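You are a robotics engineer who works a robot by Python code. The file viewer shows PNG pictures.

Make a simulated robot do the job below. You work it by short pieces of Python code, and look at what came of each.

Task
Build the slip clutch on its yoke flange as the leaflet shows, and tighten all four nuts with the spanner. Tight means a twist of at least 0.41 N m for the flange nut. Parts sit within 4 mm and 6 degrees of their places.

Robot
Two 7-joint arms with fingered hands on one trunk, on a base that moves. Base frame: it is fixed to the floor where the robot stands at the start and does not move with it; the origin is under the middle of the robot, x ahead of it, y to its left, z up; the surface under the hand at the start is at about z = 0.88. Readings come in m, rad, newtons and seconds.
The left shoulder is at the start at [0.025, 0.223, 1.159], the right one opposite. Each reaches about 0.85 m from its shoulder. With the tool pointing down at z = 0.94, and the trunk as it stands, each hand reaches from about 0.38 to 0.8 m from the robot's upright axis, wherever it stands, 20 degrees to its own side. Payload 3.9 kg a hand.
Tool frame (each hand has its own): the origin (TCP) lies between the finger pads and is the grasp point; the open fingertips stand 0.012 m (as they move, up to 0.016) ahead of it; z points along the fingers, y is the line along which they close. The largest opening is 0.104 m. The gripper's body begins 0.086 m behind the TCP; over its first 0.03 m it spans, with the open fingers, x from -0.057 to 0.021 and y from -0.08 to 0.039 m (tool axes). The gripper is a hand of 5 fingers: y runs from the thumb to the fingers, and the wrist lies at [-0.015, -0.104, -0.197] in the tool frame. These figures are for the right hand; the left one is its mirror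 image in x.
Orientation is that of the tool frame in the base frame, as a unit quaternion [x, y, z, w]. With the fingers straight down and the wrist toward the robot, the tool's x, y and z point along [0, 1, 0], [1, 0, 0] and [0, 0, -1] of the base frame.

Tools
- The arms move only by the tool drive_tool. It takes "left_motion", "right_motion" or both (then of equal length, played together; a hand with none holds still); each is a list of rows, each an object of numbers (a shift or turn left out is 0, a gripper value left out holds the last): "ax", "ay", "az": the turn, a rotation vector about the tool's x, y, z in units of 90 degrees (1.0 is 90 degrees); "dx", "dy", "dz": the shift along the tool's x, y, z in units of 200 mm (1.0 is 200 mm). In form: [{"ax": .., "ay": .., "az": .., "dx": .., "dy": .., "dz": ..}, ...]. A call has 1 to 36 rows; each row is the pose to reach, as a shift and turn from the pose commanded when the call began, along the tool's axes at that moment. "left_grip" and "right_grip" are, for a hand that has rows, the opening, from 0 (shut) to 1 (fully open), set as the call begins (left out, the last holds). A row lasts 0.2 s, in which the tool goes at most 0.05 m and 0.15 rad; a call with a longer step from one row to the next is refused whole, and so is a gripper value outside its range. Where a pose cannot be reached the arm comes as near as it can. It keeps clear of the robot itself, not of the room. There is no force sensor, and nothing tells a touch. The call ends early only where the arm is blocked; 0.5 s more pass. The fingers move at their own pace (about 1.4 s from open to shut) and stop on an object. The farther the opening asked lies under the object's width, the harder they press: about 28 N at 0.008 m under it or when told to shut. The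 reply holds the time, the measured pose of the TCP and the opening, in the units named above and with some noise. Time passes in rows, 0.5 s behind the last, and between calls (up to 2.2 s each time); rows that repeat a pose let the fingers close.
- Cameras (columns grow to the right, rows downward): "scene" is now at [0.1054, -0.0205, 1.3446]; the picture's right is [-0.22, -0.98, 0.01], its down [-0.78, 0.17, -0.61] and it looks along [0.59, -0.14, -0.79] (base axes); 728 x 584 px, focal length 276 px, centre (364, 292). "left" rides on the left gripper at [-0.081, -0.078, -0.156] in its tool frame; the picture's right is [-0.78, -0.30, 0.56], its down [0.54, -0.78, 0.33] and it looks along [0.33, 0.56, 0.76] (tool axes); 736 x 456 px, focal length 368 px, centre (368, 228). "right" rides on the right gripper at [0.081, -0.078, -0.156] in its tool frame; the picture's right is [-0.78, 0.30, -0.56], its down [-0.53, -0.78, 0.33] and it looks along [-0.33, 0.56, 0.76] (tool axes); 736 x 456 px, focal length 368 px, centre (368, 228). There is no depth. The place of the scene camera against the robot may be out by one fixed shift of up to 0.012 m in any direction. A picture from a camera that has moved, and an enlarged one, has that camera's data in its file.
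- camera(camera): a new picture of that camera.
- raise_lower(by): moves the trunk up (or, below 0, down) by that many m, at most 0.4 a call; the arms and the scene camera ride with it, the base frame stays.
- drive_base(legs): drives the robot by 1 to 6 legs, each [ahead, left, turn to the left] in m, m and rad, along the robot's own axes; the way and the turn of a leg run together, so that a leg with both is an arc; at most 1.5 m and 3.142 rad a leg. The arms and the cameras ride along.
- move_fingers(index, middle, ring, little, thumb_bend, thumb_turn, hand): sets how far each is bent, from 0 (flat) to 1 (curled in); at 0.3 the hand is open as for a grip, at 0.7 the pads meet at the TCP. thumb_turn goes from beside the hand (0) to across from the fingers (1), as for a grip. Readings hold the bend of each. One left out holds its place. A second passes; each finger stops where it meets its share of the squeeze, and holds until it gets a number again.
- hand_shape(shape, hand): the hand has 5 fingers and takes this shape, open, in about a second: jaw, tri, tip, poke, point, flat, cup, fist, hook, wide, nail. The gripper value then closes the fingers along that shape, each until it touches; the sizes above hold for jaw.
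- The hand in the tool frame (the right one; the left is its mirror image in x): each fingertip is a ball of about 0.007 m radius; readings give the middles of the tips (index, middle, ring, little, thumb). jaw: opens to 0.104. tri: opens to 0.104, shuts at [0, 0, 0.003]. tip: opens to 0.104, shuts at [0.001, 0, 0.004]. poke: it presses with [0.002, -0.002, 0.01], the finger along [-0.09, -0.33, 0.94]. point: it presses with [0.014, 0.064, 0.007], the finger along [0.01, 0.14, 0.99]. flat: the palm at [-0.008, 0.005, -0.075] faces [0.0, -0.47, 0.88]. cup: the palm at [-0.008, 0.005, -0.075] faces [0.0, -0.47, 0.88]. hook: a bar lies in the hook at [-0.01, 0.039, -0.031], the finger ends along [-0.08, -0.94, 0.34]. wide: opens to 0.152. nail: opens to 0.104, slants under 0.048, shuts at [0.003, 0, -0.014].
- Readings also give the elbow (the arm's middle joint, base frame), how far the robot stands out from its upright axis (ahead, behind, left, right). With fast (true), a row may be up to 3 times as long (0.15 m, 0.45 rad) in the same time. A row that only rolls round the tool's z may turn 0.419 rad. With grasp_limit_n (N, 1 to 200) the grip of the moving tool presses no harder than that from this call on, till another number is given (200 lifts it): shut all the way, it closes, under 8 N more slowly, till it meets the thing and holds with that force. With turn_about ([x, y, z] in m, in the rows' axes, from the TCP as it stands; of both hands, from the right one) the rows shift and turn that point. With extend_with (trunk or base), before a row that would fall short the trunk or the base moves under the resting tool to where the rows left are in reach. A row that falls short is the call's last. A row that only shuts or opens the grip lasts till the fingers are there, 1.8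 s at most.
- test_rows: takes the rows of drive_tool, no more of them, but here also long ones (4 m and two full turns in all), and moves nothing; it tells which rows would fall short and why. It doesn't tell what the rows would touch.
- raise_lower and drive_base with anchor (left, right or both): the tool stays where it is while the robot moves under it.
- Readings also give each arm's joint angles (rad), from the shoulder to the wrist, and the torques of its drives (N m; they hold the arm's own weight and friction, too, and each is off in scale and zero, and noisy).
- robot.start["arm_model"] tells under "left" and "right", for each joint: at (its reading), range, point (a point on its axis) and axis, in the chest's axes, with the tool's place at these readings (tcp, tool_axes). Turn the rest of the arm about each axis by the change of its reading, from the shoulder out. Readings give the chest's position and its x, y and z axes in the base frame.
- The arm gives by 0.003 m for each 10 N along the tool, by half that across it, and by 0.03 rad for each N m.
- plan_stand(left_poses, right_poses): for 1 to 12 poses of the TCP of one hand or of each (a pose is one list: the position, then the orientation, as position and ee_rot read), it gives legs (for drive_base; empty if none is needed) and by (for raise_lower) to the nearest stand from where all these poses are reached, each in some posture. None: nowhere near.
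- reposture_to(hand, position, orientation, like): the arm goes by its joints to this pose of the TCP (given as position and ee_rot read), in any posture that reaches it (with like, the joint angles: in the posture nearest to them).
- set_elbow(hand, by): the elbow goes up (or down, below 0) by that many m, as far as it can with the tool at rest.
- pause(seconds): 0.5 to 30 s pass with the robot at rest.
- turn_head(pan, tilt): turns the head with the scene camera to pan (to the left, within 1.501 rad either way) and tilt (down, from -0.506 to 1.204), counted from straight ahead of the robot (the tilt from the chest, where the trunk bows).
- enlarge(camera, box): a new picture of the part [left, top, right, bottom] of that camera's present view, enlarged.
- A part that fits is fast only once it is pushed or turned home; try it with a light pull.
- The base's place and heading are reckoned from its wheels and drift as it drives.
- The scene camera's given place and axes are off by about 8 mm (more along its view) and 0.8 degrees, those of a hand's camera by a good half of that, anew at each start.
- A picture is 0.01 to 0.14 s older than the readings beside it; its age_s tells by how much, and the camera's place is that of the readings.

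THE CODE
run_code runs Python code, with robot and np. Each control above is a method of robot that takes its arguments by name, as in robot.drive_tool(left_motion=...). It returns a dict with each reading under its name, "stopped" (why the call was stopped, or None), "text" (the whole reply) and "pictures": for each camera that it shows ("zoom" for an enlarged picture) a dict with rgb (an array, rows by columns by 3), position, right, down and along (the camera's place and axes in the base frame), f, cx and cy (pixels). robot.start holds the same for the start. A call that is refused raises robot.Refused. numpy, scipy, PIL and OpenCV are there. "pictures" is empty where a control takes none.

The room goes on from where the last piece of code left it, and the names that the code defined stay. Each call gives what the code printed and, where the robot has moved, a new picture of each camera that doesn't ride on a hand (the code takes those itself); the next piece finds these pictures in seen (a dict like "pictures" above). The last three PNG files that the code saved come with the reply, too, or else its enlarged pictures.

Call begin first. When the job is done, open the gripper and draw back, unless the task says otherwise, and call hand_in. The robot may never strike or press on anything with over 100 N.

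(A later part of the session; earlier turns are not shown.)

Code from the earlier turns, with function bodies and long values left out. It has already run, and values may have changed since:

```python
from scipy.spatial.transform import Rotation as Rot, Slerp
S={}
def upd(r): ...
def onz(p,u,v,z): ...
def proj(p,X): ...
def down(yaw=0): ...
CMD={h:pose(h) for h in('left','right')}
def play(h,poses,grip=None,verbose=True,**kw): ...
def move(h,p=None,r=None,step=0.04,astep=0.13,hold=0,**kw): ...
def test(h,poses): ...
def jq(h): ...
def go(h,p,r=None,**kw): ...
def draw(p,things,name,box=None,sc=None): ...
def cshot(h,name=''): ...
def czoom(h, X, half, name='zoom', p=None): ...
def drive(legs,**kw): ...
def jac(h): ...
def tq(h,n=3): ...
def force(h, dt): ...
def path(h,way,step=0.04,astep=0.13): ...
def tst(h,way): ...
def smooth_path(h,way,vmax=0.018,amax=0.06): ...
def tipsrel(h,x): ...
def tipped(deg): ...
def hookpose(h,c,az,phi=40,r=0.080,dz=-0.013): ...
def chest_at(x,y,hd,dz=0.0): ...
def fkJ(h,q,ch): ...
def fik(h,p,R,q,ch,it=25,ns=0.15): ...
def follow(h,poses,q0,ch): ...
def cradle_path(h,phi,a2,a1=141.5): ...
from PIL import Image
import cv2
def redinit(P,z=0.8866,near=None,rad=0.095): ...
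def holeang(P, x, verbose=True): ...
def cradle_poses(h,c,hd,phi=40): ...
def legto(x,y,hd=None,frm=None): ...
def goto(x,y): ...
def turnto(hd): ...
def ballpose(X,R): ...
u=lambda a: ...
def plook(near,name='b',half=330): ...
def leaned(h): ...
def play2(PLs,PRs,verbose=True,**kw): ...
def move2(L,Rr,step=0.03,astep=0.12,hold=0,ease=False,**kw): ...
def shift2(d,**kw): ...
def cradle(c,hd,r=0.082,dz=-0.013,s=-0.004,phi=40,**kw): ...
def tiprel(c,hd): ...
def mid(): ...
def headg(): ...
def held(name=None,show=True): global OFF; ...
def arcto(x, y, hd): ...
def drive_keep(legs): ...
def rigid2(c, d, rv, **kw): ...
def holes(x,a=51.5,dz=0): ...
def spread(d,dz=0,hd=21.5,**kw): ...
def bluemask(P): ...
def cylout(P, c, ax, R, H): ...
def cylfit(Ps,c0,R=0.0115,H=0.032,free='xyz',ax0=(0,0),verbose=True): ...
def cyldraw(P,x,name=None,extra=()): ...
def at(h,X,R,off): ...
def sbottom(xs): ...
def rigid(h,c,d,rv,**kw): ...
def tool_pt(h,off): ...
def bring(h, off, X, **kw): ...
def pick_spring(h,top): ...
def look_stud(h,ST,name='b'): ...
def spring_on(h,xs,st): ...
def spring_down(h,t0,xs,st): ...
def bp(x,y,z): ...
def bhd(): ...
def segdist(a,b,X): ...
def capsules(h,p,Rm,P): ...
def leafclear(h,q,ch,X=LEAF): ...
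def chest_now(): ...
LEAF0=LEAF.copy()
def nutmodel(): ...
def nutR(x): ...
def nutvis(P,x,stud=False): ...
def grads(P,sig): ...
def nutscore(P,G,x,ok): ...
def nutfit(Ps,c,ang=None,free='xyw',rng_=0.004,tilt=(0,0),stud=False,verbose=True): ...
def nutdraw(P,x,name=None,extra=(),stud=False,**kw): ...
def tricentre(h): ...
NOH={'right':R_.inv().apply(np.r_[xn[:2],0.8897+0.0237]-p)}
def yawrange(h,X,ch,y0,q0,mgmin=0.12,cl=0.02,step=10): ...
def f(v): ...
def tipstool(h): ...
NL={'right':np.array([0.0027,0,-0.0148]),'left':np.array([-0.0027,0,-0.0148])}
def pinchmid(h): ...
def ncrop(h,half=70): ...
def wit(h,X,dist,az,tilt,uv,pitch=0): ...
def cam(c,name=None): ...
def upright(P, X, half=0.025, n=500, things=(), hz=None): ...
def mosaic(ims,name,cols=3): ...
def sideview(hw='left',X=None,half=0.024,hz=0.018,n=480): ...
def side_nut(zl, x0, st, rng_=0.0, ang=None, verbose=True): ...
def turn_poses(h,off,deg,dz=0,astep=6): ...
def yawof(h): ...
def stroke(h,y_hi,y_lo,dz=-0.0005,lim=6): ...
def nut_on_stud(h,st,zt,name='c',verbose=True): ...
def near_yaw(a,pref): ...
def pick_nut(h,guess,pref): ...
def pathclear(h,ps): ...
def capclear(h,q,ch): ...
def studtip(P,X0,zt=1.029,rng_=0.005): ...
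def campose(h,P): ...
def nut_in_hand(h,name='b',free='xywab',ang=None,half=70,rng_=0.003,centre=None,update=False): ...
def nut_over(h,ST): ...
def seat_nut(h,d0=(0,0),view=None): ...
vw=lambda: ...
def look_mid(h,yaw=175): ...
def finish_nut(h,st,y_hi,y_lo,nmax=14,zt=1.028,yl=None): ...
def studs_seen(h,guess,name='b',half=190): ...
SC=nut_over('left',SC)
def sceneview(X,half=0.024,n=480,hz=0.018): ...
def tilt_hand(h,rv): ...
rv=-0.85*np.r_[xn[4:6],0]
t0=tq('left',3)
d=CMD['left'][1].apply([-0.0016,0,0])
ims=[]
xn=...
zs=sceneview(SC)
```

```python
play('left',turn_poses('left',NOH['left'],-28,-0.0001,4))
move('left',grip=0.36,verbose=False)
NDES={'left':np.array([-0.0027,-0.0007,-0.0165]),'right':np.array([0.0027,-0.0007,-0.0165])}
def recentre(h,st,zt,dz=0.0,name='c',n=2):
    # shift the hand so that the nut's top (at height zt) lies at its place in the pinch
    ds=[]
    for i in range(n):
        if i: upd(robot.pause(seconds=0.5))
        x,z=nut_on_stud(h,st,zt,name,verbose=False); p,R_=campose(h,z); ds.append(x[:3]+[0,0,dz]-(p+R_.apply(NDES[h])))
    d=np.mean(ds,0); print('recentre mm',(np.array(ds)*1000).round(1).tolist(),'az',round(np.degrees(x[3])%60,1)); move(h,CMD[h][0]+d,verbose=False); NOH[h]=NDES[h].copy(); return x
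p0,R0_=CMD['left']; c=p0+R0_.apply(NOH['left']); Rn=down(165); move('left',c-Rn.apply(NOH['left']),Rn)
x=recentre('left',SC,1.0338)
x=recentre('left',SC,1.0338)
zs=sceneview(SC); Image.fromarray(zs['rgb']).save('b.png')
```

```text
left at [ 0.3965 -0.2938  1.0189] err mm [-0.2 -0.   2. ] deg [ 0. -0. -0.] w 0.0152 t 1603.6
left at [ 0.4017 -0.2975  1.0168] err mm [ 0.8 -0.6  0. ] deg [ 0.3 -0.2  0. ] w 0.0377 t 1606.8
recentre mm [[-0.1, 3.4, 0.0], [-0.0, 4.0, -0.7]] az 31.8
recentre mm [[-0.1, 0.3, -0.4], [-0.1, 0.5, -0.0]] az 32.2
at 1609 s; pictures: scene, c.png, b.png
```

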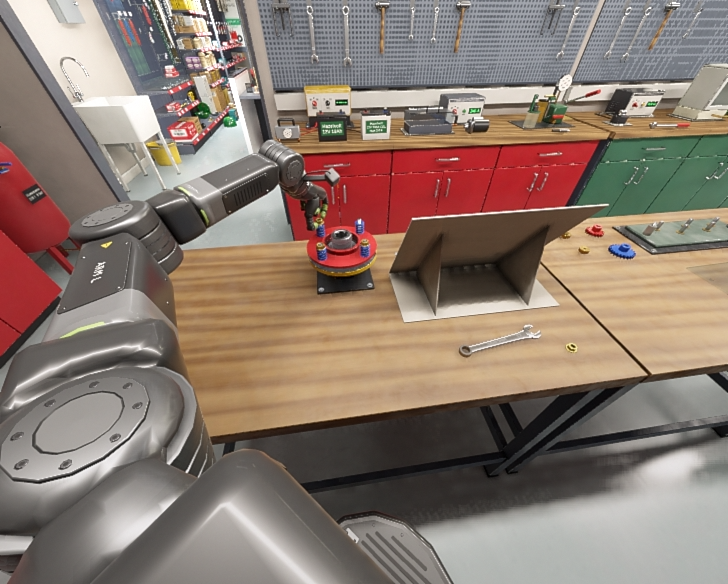

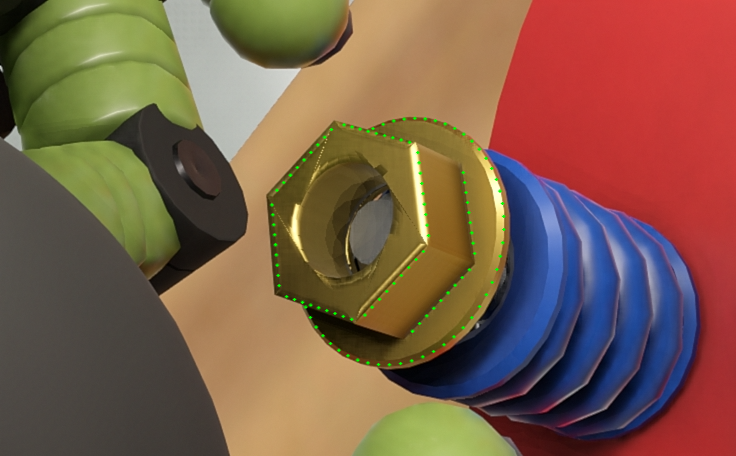

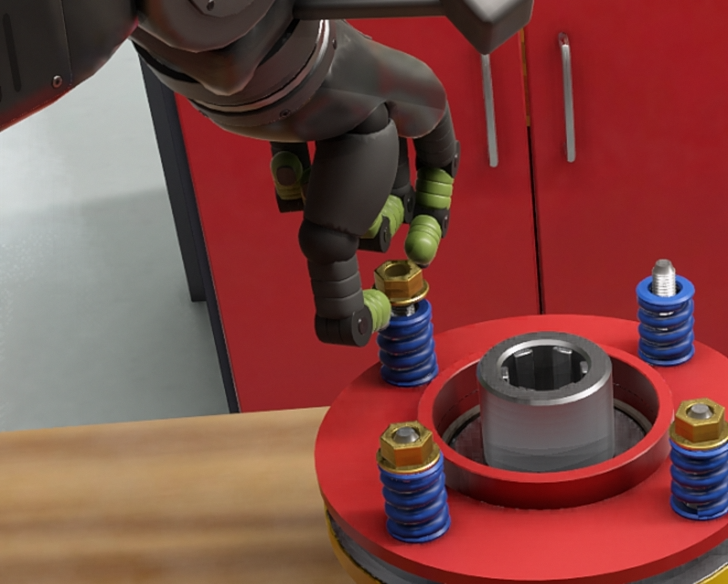

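```python
def tipdepth(z,x):
    # height of the stud's tip over the nut's top (negative: still inside), from its outline seen in the bore
    v=np.array(z['position'])-x[:3]; v/=np.linalg.norm(v); t=np.radians(np.arange(0,360,6)); C=np.c_[np.cos(t),np.sin(t),0*t]; Tn=np.c_[-np.sin(t),np.cos(t),0*t]
    pxmm=np.linalg.norm(proj(z,x[:3]+0.001*np.array(z['right']))-proj(z,x[:3])); G=grads(z,0.12*pxmm); best=(0,0)
    for hh in np.arange(-0.0065,0.003,0.0001):
      for lat in (-0.0002,0,0.0002):
        X=x[:3]+[0,0,hh]+0.00325*C+lat*np.cross(v,[0,0,1]); ok=np.ones(len(t),bool)
        if hh<0: ok=np.linalg.norm((X+v*(-hh/v[2])-x[:3])[:,:2],axis=1)<0.0050
        if ok.sum()<12: continue
        U=proj(z,X[ok]); tt=proj(z,X[ok]+0.0005*Tn[ok])-U; tt/=np.linalg.norm(tt,axis=1)[:,None]
        mx=(U[:,0]-0.5).astype(np.float32)[None]; my=(U[:,1]-0.5).astype(np.float32)[None]
        g=np.linalg.norm(cv2.remap(G[0],mx,my,1)[0]*(-tt[:,1:2])+cv2.remap(G[1],mx,my,1)[0]*tt[:,0:1],axis=1); s=np.mean(g/(g+4))
        if s>best[0]: best=(s,hh)
    return round(best[1]*1000,1),round(float(best[0]),2)
xn,z=nut_on_stud('left',SC,1.0338); print(tipdepth(z,xn)); ims=[z['rgb']]
print(test('left',turn_poses('left',NOH['left'],75,0,8)).split('\n')[0],test('left',turn_poses('left',NOH['left'],-45,0,8)).split('\n')[0])
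for i in range(3):
    print(stroke('left',240,125,dz=-0.00048),S['t'])
    look_mid('left',165); xn,z=nut_on_stud('left',SC,1.0333-0.0005*i); print(tipdepth(z,xn)); ims.append(z['rgb'])
mosaic(ims,'b',2)
```

```text
nut top [ 0.4039 -0.2919  1.0338] corner az 31.5 tilt [0. 0.] score 0.643
(np.float64(-5.7), 0.85)
every row is in reach every row is in reach
(0.0183, 0.0168) 1619.1
nut top [ 0.402  -0.2937  1.0333] corner az 48.0 tilt [0. 0.] score 0.608
(np.float64(-5.8), 0.88)
(0.0178, 0.0173) 1631.2
nut top [ 0.4016 -0.2926  1.0328] corner az 59.3 tilt [0. 0.] score 0.601
(np.float64(-5.4), 0.89)
(0.0176, 0.0174) 1643.0
nut top [ 0.4023 -0.2926  1.0323] corner az 4.8 tilt [0. 0.] score 0.593
(np.float64(-4.2), 0.87)
at 1645 s; pictures: scene, c.png, b.png
```

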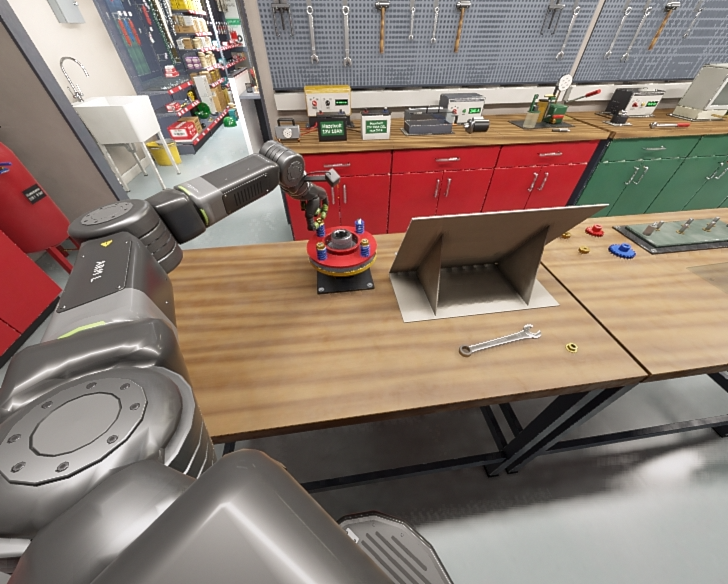

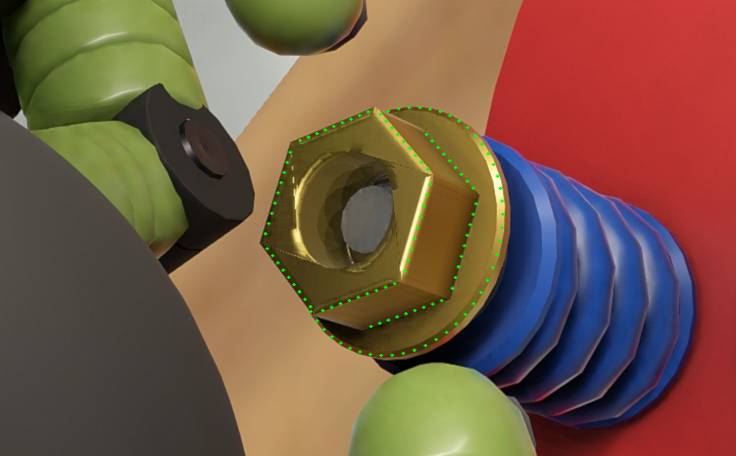

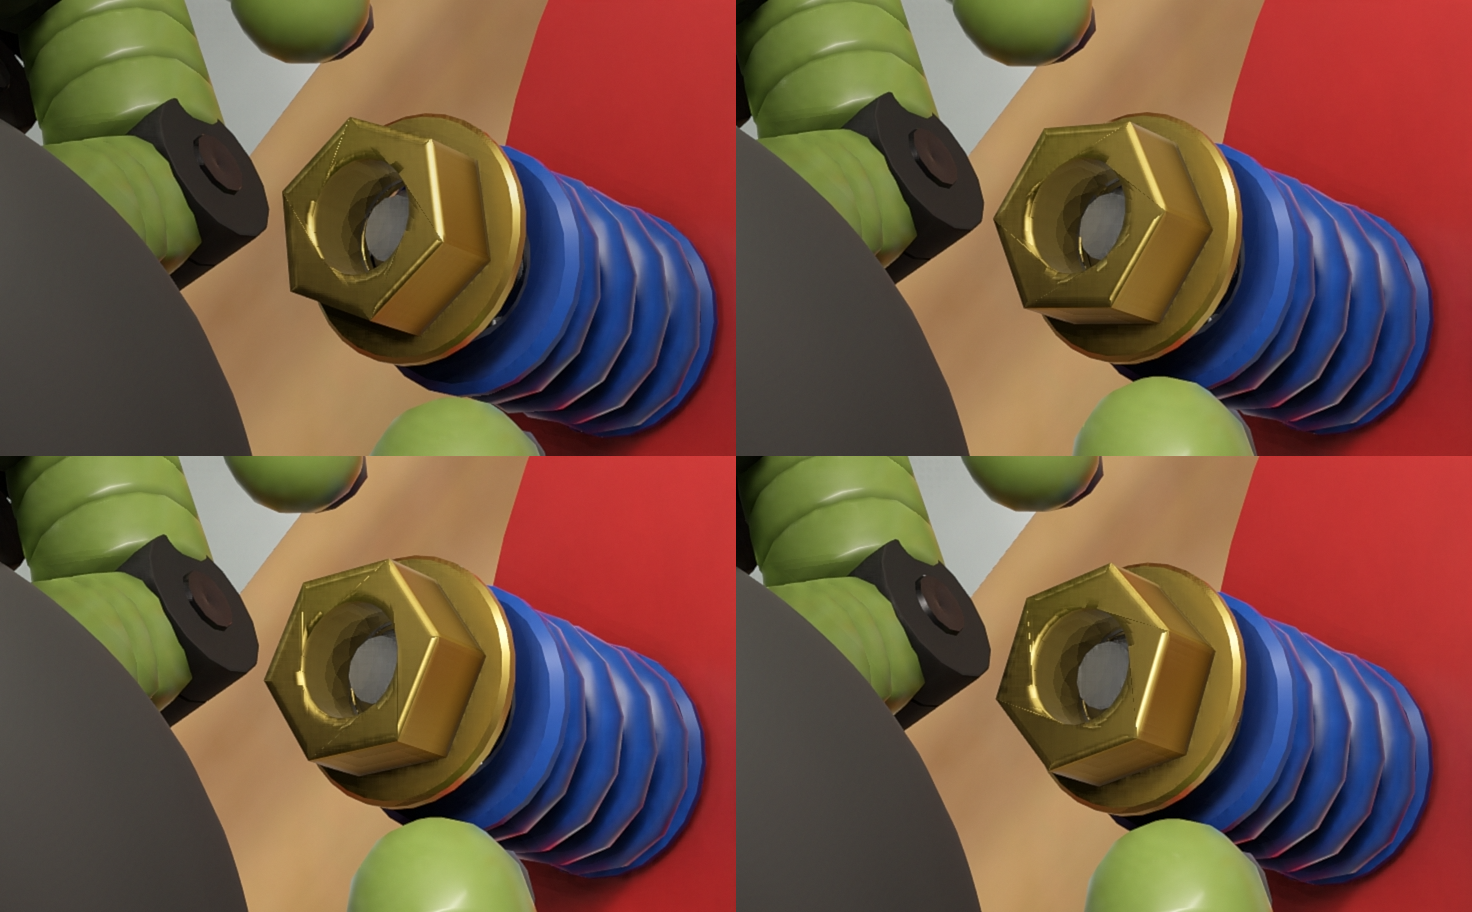

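```python
def run_down(h,st,y_hi,y_lo,yl,depth,nmax=14):
    for i in range(nmax):
        step=1.5*(y_hi-y_lo)/360*0.95
        w=stroke(h,y_hi,y_lo,dz=-step/1000*0.9); depth+=step
        if i%2==1 or depth>-1.2:
            look_mid(h,yl); x,z=nut_on_stud(h,st,1.029-depth/1000,verbose=False); d,s=tipdepth(z,x); print(i,w,'expected',round(depth,1),'seen',d,s,'az',round(np.degrees(x[3])%60,1))
            if abs(d-depth)>1.5: print('differs'); return None
            depth=0.5*(depth+d)
            if depth>-0.75: return depth
    return depth
dep=run_down('left',SC,240,125,165,-4.4)
zs=sceneview(SC); Image.fromarray(zs['rgb']).save('b.png')
```

```text
1 (0.0167, 0.0164) expected -3.5 seen -3.2 0.87 az 21.1
3 (0.0178, 0.0153) expected -2.4 seen -2.4 0.86 az 34.3
5 (0.0166, 0.016) expected -1.5 seen -1.3 0.83 az 55.8
6 (0.017, 0.0146) expected -0.9 seen -0.9 0.8 az 7.5
7 (0.0173, 0.0161) expected -0.5 seen -0.4 0.81 az 18.5
at 1741 s; pictures: scene, c.png, b.png
```

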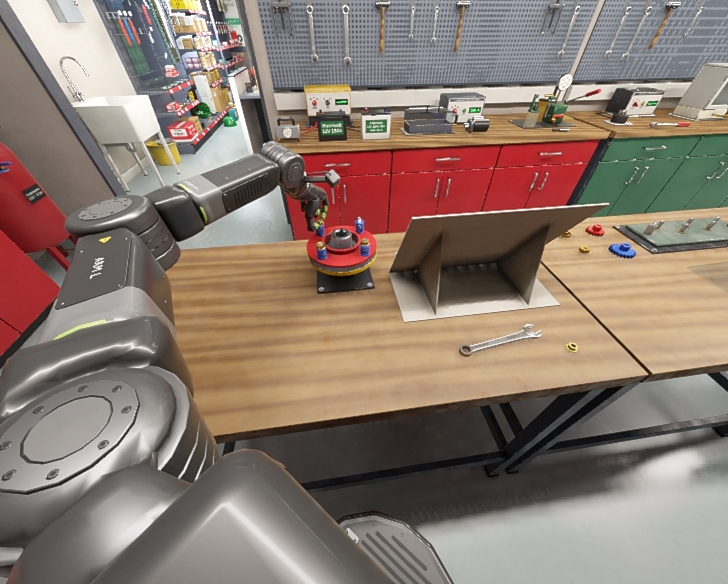

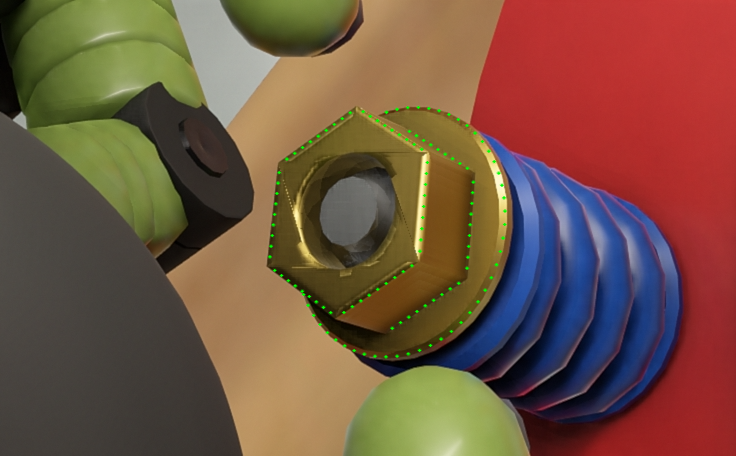

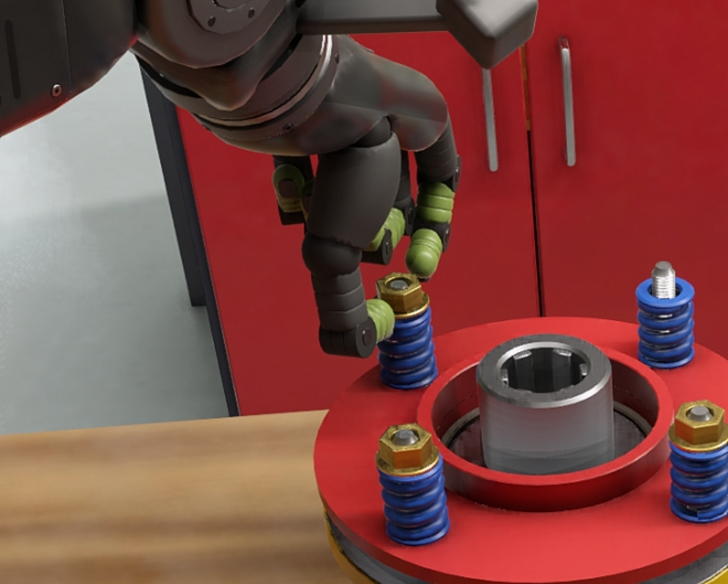

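```python
x=recentre('left',SC,1.0294,dz=0.002)
for i in range(3): print(stroke('left',235,130,dz=-0.0003))
xn=finish_nut('left',SC,190,142,nmax=10,yl=175)
xn,z=nut_on_stud('left',SC,1.0276); print(tipdepth(z,xn))
```

```text
recentre mm [[1.3, -0.1, 3.3], [1.2, 0.1, 3.4]] az 19.2
(0.012, 0.0126)
(0.0146, 0.014)
(0.0148, 0.0133)
0 (0.012, 0.0112) 1.7 None
1 (0.0135, 0.0127) 18.4 43.3
2 (0.0133, 0.0137) 5.1 13.3
3 (0.0137, 0.0128) 55.7 9.4
4 (0.013, 0.0118) 40.9 14.8
5 (0.0114, 0.0122) 18.6 22.3
6 (0.0133, 0.014) 17.3 1.3
7 (0.013, 0.0124) 14.8 2.6
8 (0.0143, 0.0144) 14.6 0.2
9 (0.0142, 0.0118) 10.8 3.8
nut top [ 0.4028 -0.2927  1.0276] corner az 10.8 tilt [0. 0.] score 0.591
(np.float64(0.5), 0.69)
at 1854 s; pictures: scene, c.png
```

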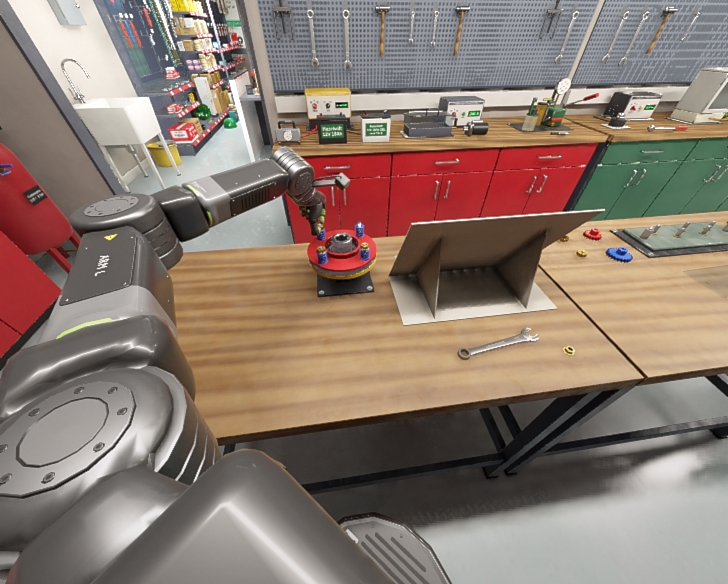

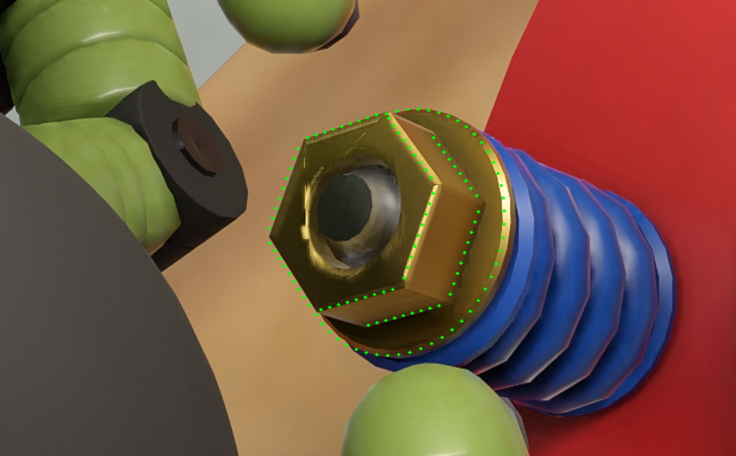

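```python
way=[(CMD['left'][0]+[0,0,0.06],CMD['left'][1]),([0.60,-0.30,1.10],down(165)),([0.76,-0.15,1.06],down(155))]
print(pathclear('left',path('left',way,0.04))); play('left',path('left',way,0.035))
B0=np.array(S['robot x, y, heading'][:2]); goto(B0[0]-0.025,B0[1]+0.27)
upd(robot.turn_head(pan=0.1,tilt=0.85))
way=[([0.75,0.28,1.0],down(150))]; print(pathclear('left',path('left',way,0.04))); tst('left',way)
play('left',path('left',way,0.035),grip=0.33)
P1=cshot('left','a')
```

```text
[ 0.149  0.16   0.142  0.133  0.136  0.149  0.17   0.143  0.117  0.099
  0.092  0.097 -1.   ]
STOPPED None | err [-0.0232 -0.0206  0.0076] [ 0.0038 -0.0023  0.0188]
t: 1857.9
left_position: [0.7368, -0.1706, 1.0676]
left_ee_rot: [-0.545, 0.838, 0.001, 0.002]
left_width: 0.0351
left_shape: nail
left_bend: [0.66, 0.93, 0.95, 0.96, 0.47, 1.0]
left_fingertips: [[-0.0023, 0.0242, -0.0125], [0.0086, -0.0047, -0.0476], [0.0248, -0.0072, -0.0551], [0.0364, -0.0083, -0.0625], [-0.0027, -0.0258, -0.015]]
left_joint angles: [1.482, 1.361, -1.274, 2.508, 1.089, -1.569, 1.347]
left_joint torques: [8.77, 0.83, 6.02, -1.36, -0.46, 0.16, 0.08]
left_elbow: [0.7751, -0.5179, 1.2241]
left hand out of reach, approached as far as the arm can: row 15 (row 15: joint 4 at its en
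drive None [1.1594, 0.1159, 2.486] 1860.3
[0.087 0.064 0.037 0.028 0.029]
left 4 every row is in reach
left at [0.7487 0.279  1.0014] err mm [-1.3 -1.   1.4] deg [0.  0.2 0.3] w 0.0342 t 1863.8
at 1864 s; pictures: scene, a.png
```

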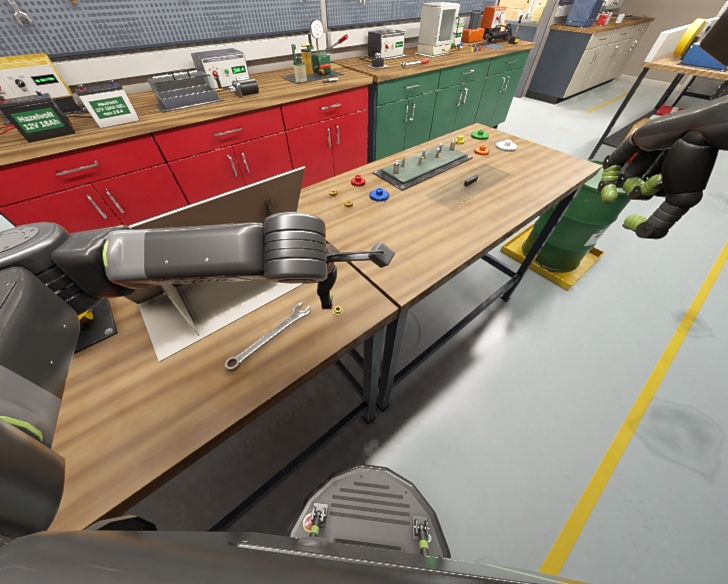

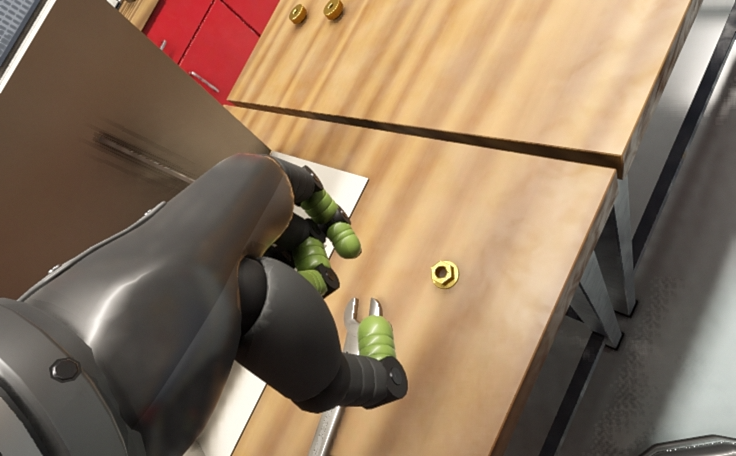

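```python
print(S['left_elbow'],capclear('left',jq('left'),chest_now()).round(3))
N4=onz(P1,442,272,0.8895); print(N4)
def caps_at(h,p,R,ch,q0):
    q,e,_=fik(h,np.array(p),R,q0,ch,it=40); return round(e,3),capclear(h,q,ch).round(3)
print(caps_at('left',at('left',N4,down(150),NL['left']),down(150),chest_now(),jq('left')))
for b_ in ((1.22,0.35,186),(1.22,0.45,186)):
    for yw in (160,190,215): print(b_,yw,caps_at('left',at('left',N4,down(yw),NL['left']),down(yw),chest_at(*b_,0.02),jq('left')))
```

```text
[0.6887, -0.0515, 1.1712] [0.015 0.035 0.212 0.161 0.246 0.172 0.15  0.178 0.21 ]
[0.7176 0.3055 0.8895]
(np.float64(0.0), array([0.046, 0.066, 0.192, 0.189, 0.239, 0.21 , 0.184, 0.216, 0.24 ]))
(1.22, 0.35, 186) 160 (np.float64(0.0), array([0.281, 0.204, 0.204, 0.193, 0.243, 0.205, 0.19 , 0.211, 0.243]))
(1.22, 0.35, 186) 190 (np.float64(0.0), array([0.263, 0.223, 0.223, 0.204, 0.232, 0.199, 0.21 , 0.205, 0.245]))
(1.22, 0.35, 186) 215 (np.float64(0.0), array([0.246, 0.218, 0.218, 0.207, 0.199, 0.202, 0.227, 0.208, 0.241]))
(1.22, 0.45, 186) 160 (np.float64(0.0), array([0.328, 0.204, 0.204, 0.193, 0.243, 0.205, 0.19 , 0.211, 0.243]))
(1.22, 0.45, 186) 190 (np.float64(0.0), array([0.308, 0.223, 0.223, 0.204, 0.232, 0.199, 0.21 , 0.205, 0.245]))
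(1.22, 0.45, 186) 215 (np.float64(0.0), array([0.28 , 0.218, 0.218, 0.207, 0.199, 0.202, 0.227, 0.208, 0.241]))
at 1864 s; pictures: none, as the robot has not moved
```

```python
drive([legto(1.20,0.12)]); turnto(186.5); goto(1.225,0.38)
upd(robot.turn_head(pan=0.2,tilt=0.87))
go('left',[0.735,0.27,1.0],down(190))
P1=cshot('left','a')
P=robot.camera(camera='scene')['pictures']['scene']
cs=np.array([[0.4283-0.1151*y+0.5804*(z_-0.88),y,z_] for y,z_ in ((-0.075,0.88),(-0.075,1.152),(0.36,1.152),(0.36,0.88))])+[0.008,-0.008,0]
draw(P,[np.vstack([np.linspace(cs[i],cs[i+1],15) for i in range(3)])],'b',box=[200,80,560,370])
```

```text
drive None [1.1999, 0.121, 2.489] 1865.3
drive None [1.1978, 0.122, -3.028] 1867.8
drive None [1.228, 0.3776, -3.027] 1870.3
left at [0.7356 0.2689 0.9999] err mm [ 0.6 -1.1 -0.1] deg [ 0.2 -0.1 -0. ] w 0.034 t 1872.5
at 1873 s; pictures: scene, a.png, b.png
```

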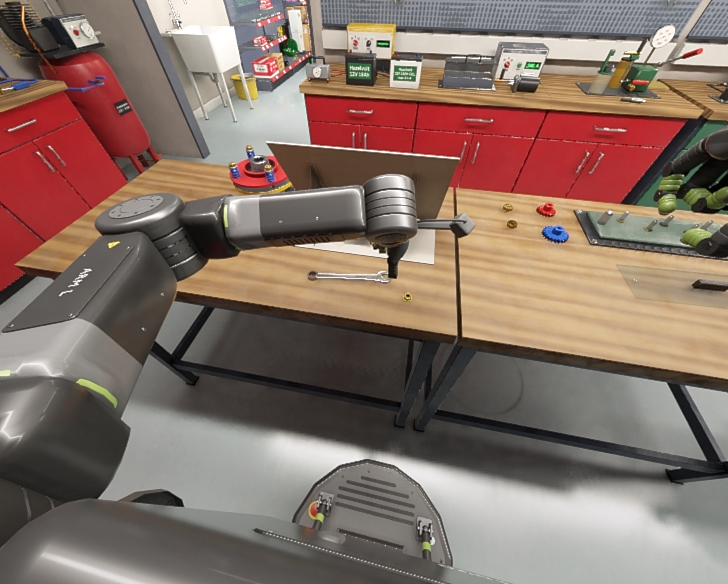

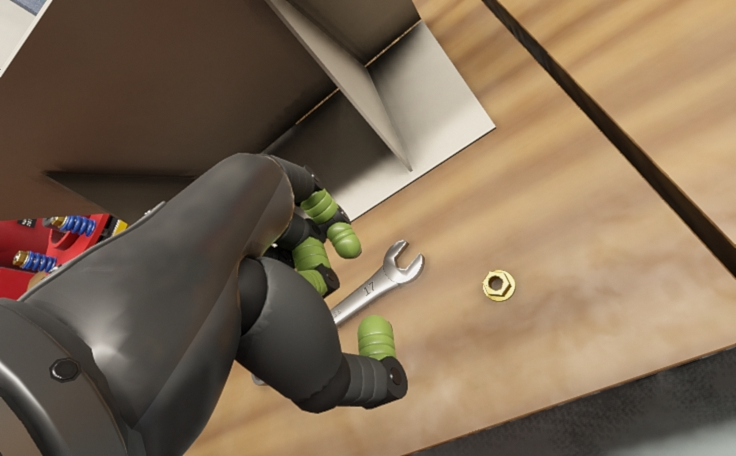

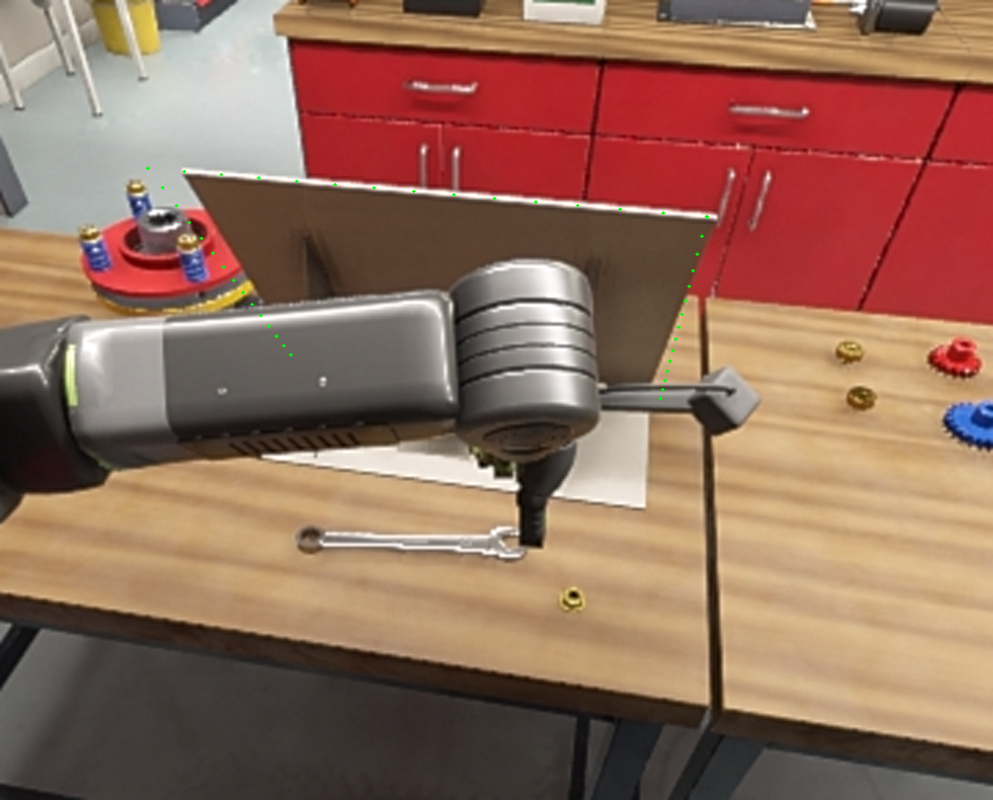

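```python
def pick_nut(h,guess,pref):
    R=down(pref)
    go(h,at(h,np.r_[guess[:2],0.94],R,NL[h]),R,grip=0.33)
    z=czoom(h,np.r_[guess[:2],0.886],80,''); x=nutfit([z],np.r_[guess[:2],0.8895],None,rng_=0.008); nutdraw(z,x,'a')
    R=down(near_yaw(np.degrees(x[3])+30,pref)); N=x[:3].copy()
    move(h,at(h,N+[0,0,0.022],R,NL[h]),R,step=0.012)
    z=czoom(h,N,70,''); x=nutfit([z],N,np.degrees(x[3]),rng_=0.003); N=x[:3].copy()
    move(h,CMD[h][0]+np.r_[N[:2],0.893]-pinchmid(h),step=0.006)
    ds=[]
    for i in range(3):
        upd(robot.pause(seconds=0.5)); z=czoom(h,N,80,''); x=nutfit([z],N,np.degrees(x[3]),rng_=0.003,verbose=False); p,R_=campose(h,z); ds.append(x[:3]-p-R_.apply(NL[h]))
    t0=tq(h,3); d=np.mean(ds,0); print('off mm',(np.array(ds)*1000).round(1).tolist()); d[2]=0.890-pinchmid(h)[2]
    for i in range(9):
        move(h,CMD[h][0]+d,verbose=False); d=np.array([0,0,-0.001])
        F=force(h,tq(h,2)-t0); print(' ',pinchmid(h)[2].round(4),F.round(1))
        if F[2]>2.0: break
    else: print('no touch'); return
    move(h,grip=0.0,grasp_limit_n=5,hold=2)
    move(h,CMD[h][0]+[0,0,0.016],step=0.008)
    NOH[h]=NL[h]+[0,0,-0.0017]
    x,z=nut_in_hand(h,'c',update=True); return x
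N4=onz(P1,497,284,0.8895); print(N4)
x=pick_nut('left',N4,195)
```

```text
[0.718  0.3092 0.8895]
left at [0.7199 0.3065 0.9248] err mm [ 1.2 -0.1 -0.4] deg [-0.1 -0.1 -0.2] w 0.034 t 1873.8
nut top [0.7168 0.3064 0.8895] corner az 7.2 tilt [0. 0.] score 0.67
left at [0.7196 0.305  0.8958] err mm [ 1.2  0.7 -0.9] deg [0.5 0.  0.1] w 0.034 t 1874.7
nut top [0.718  0.3077 0.8895] corner az 6.3 tilt [0. 0.] score 0.514
left at [0.718  0.3055 0.8787] err mm [ 0.3  0.7 -0.7] deg [ 0.3 -0.2  0. ] w 0.034 t 1875.6
off mm [[-0.7, 1.3, -3.8], [-0.3, 1.1, -3.9], [-0.0, 1.6, -3.8]]
  0.8887 [ 0.2 -0.4 -0.3]
  0.8897 [ 0.  -0.   0.6]
  0.8897 [-0.1 -0.1 -0.2]
  0.8885 [-0.7 -0.5  2. ]
left at [0.7174 0.307  0.8737] err mm [0.1 0.9 0.8] deg [ 0.4 -0.1 -0.1] w 0.0186 t 1883.7
left at [0.7183 0.3073 0.8896] err mm [1.  1.2 0.7] deg [ 0.4 -0.1  0. ] w 0.0187 t 1884.6
nut top [0.7176 0.3066 0.9053] corner az 8.2 tilt [1.1 0.8] score 0.51
  in tool mm [ -1.9  -0.2 -16.5] w 0.0187
at 1885 s; pictures: scene, a.png, c.png
```

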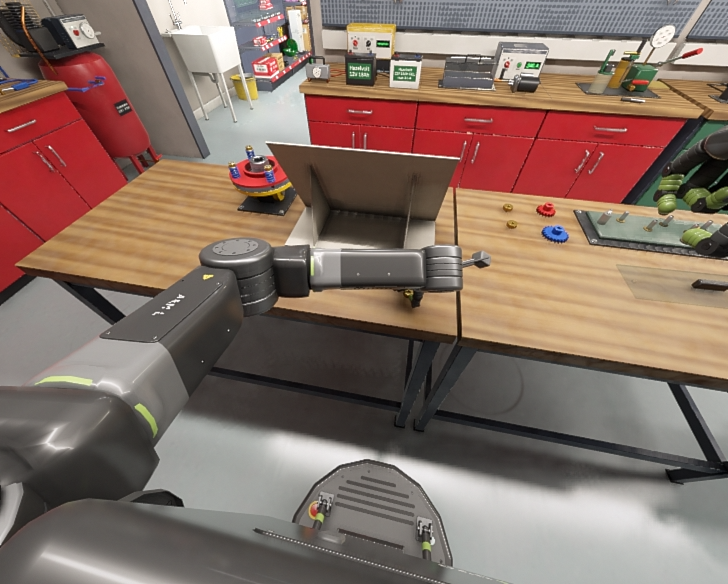

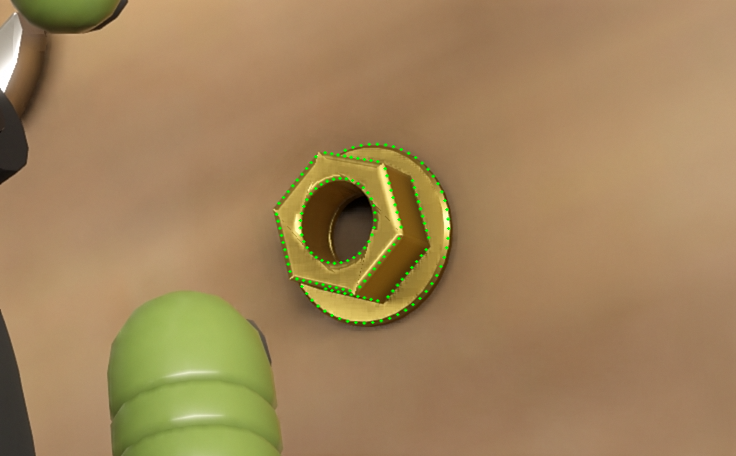

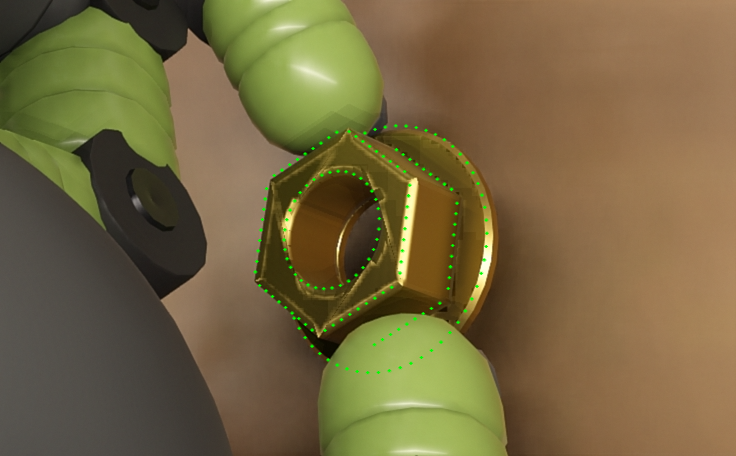

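```python
for i in range(2):
    upd(robot.pause(seconds=1.0)); x,z=nut_in_hand('left','a',free='xyzwab')
play('left',smooth_path('left',[([0.725,0.30,0.93],down(205)),(bp(0.48,0.15,0.95),down(190))],vmax=0.012))
x,z=nut_in_hand('left','c',free='xyzwab')
```

```text
nut top [0.7172 0.3043 0.9016] corner az 7.8 tilt [ 0.3 -0.9] score 0.509
  in tool mm [ -0.2   1.5 -13.2] w 0.0186
nut top [0.7176 0.3065 0.9046] corner az 8.6 tilt [ 3.2 -0.9] score 0.5
  in tool mm [ -1.7  -0.2 -16.2] w 0.0186
left at [0.7668 0.1733 0.9481] err mm [-1.5 -0.3 -1.9] deg [0.2 0.  0.2] w 0.0186 t 1890.3
nut top [0.7692 0.1742 0.9658] corner az 41.8 tilt [-0.5 -1. ] score 0.559
  in tool mm [ -2.5  -0.9 -16.7] w 0.0186
at 1890 s; pictures: scene, a.png, c.png
```

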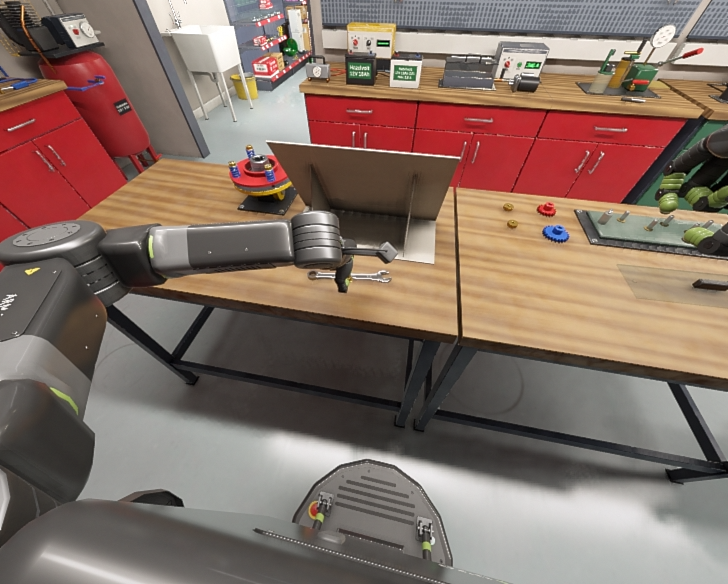

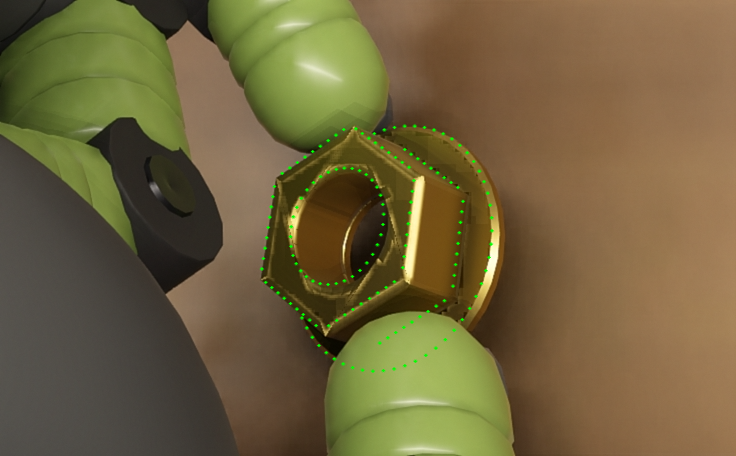

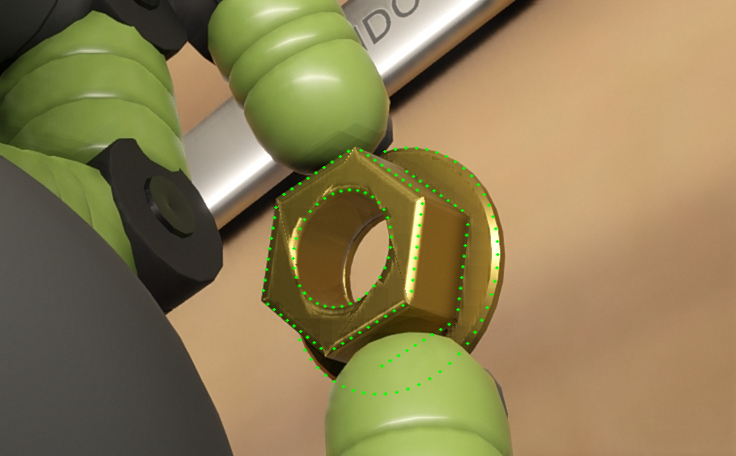

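```python
goto(1.183,-0.152)
play('left',smooth_path('left',[(bp(0.46,0.39,0.97),down(bhd()+15))],vmax=0.014))
move('left',CMD['left'][0]+[0,0,0.105],step=0.012)
turnto(143)
upd(robot.turn_head(pan=0.65,tilt=0.75))
play('left',smooth_path('left',[([0.56,-0.25,1.08],down(165)),([0.46,-0.30,1.10],down(175))],vmax=0.014))
x,z=nut_in_hand('left','c')
P=cshot('left','a'); x0=redinit(P,0.985,np.array([0.45,-0.229])); print(x0)
x,ST=studs_seen('left',x0,half=230); print(ST,ST.mean(0))
```

```text
drive None [1.1789, -0.1519, -3.026] 1894.0
left at [ 0.7669 -0.5906  0.971 ] err mm [-0.1  1.8  1. ] deg [ 0.   0.  -0.1] w 0.0186 t 1898.6
left at [ 0.766  -0.5889  1.0766] err mm [-1.   3.5  1.6] deg [-0.1  0.1 -0.1] w 0.0186 t 1900.8
drive None [1.1785, -0.1503, 2.498] 1903.1
left at [ 0.4595 -0.3005  1.0991] err mm [-0.5 -0.5 -0.9] deg [ 0.3 -0.  -0.1] w 0.0177 t 1907.7
nut top [ 0.4619 -0.2986  1.1161] corner az 20.3 tilt [ 1.9 -0. ] score 0.554
  in tool mm [ -1.9  -0.5 -16.5] w 0.0177
[ 0.446 -0.223  0.985  0.     0.   ]
fit [ 0.4472 -0.2232  0.985 ] tilt deg [0. 0.] res 0.27 254
[[ 0.494  -0.1612  1.029 ]
 [ 0.385  -0.1753  1.029 ]
 [ 0.3991 -0.2845  1.029 ]
 [ 0.5082 -0.2704  1.029 ]] [ 0.4466 -0.2228  1.029 ]
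at 1908 s; pictures: scene, c.png, a.png, b.png
```

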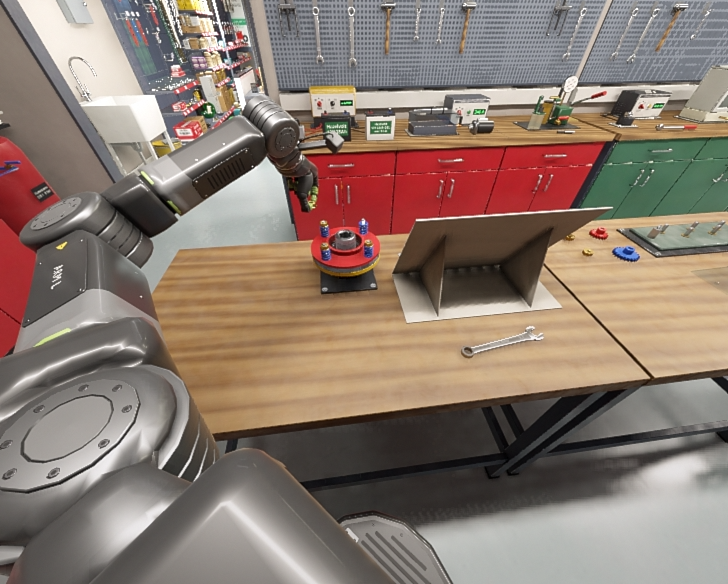

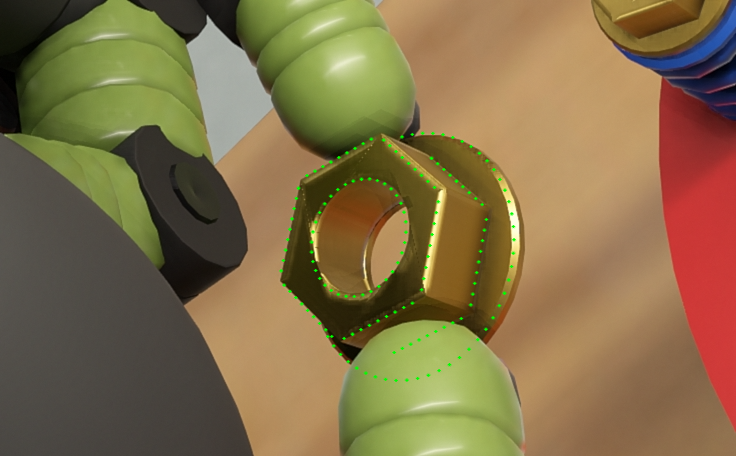

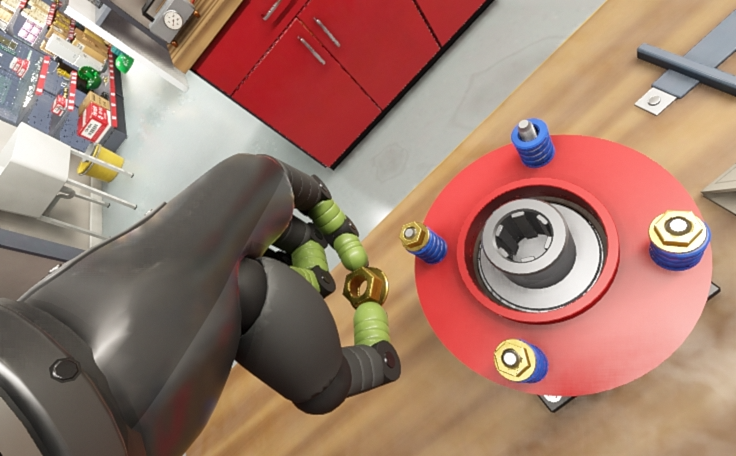

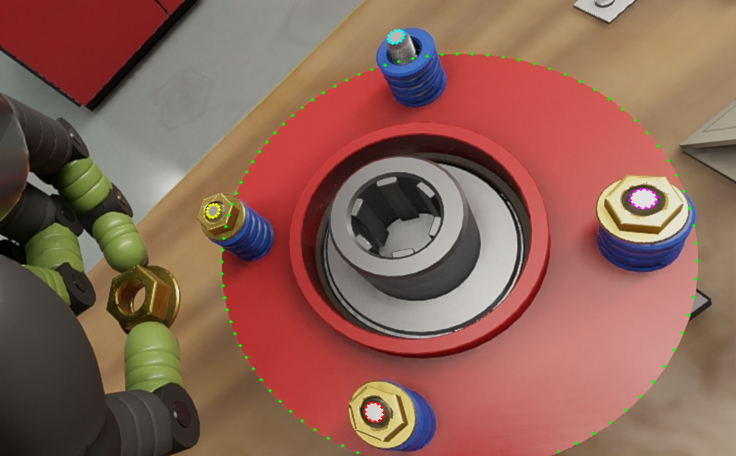

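```python
def nut_tilt(h,z,x):
    best=None
    for a in (-0.1,0,0.1):
        for b in (-0.1,0,0.1):
            y=nutfit([z],x[:3],np.degrees(x[3]),'xywab',rng_=0,tilt=(a,b),verbose=False); G=grads(z,2); s=nutscore(z,G,y,nutvis(z,y))
            if best is None or s>best[0]: best=(s,y)
    print('tilt',np.degrees(best[1][4:]).round(1),best[0].round(3)); return best[1]
LEAF=LEAF0+np.r_[ST.mean(0)[:2]-[0.439,-0.214],0]+[0,0.015,0]
SB=ST[1].copy(); R=down(200)
print(yawrange('left',SB-[0,0,0.018],chest_now(),170,jq('left'),mgmin=0.2,cl=0.025))
way=[(at('left',SB+[0.01,-0.03,0.06],R,NOH['left']),R),(at('left',SB+[0,0,0.037],R,NOH['left']),R)]
print(pathclear('left',path('left',way,0.03)))
play('left',smooth_path('left',way,vmax=0.012))
x,z=nut_in_hand('left','a'); x=nut_tilt('left',z,x); nutdraw(z,x,'c')
```

```text
[120, 240]
[0.143 0.136 0.14  0.138 0.124 0.111]
left at [ 0.3842 -0.1781  1.0496] err mm [-1.2 -1.   0.1] deg [-0.1  0.1 -0. ] w 0.0177 t 1911.3
nut top [ 0.3855 -0.1758  1.0664] corner az 51.7 tilt [ 1.2 -1. ] score 0.561
  in tool mm [ -2.4  -0.4 -16.5] w 0.0177
tilt [0.  0.9] 0.565
at 1911 s; pictures: scene, a.png, c.png
```

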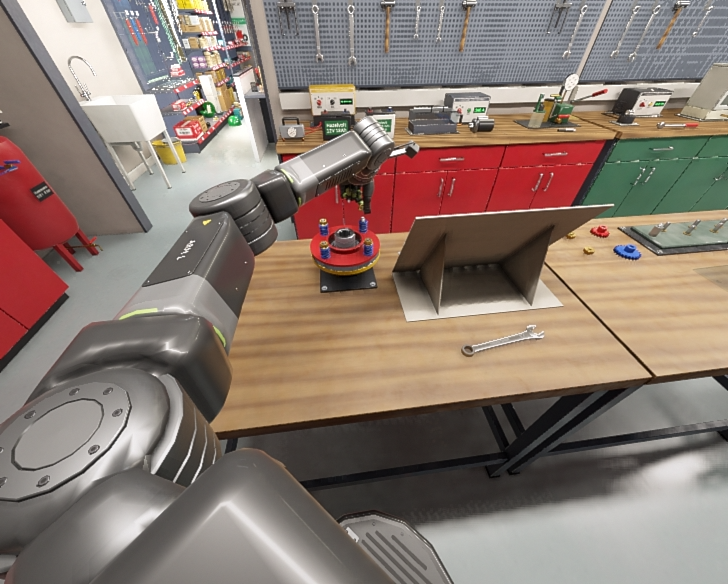

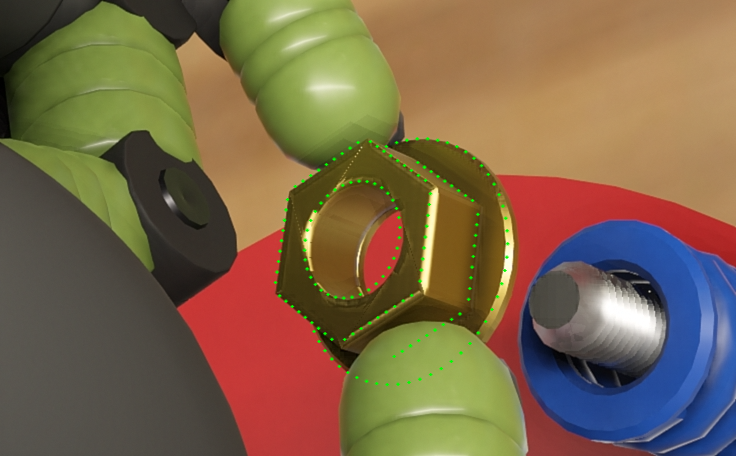

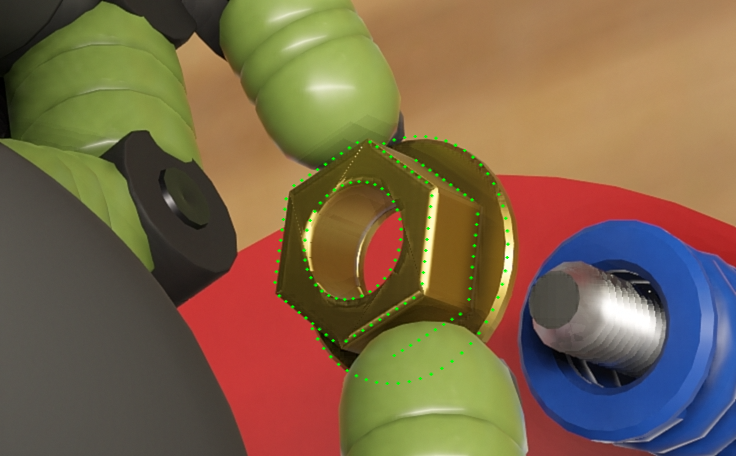

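```python
SB=nut_over('left',SB)
seat_nut('left')
xn,z=nut_in_hand('left','c'); print(tipdepth(z,xn))
zs=sceneview(SB); Image.fromarray(zs['rgb']).save('b.png')
```

```text
nut top [ 0.3855 -0.1758  1.0664] corner az 51.7 tilt [ 1.2 -0.8] score 0.549
  in tool mm [ -2.4  -0.4 -16.5] w 0.0177
stud [ 0.3838 -0.1757  1.029 ]
left at [ 0.385  -0.1777  1.0259] err mm [ 1.3 -0.7 -0.2] deg [-0.1  0.1 -0. ] w 0.0177 t 1912.4
1.0352 [ 0.2 -0.1  0.1] 0.0171
1.0322 [-0.  -0.6  0.1] 0.0171
1.0322 [-2.2 -0.5  0.9] 0.0177
1.0324 [-1.3  0.4  2.3] 0.0181
nut top [ 0.3833 -0.1768  1.0358] corner az 49.8 tilt [ 2.3 -2.2] score 0.543
  in tool mm [ -2.    0.1 -16.5] w 0.0181
(np.float64(-6.0), 0.85)
at 1918 s; pictures: scene, a.png, c.png, b.png
```

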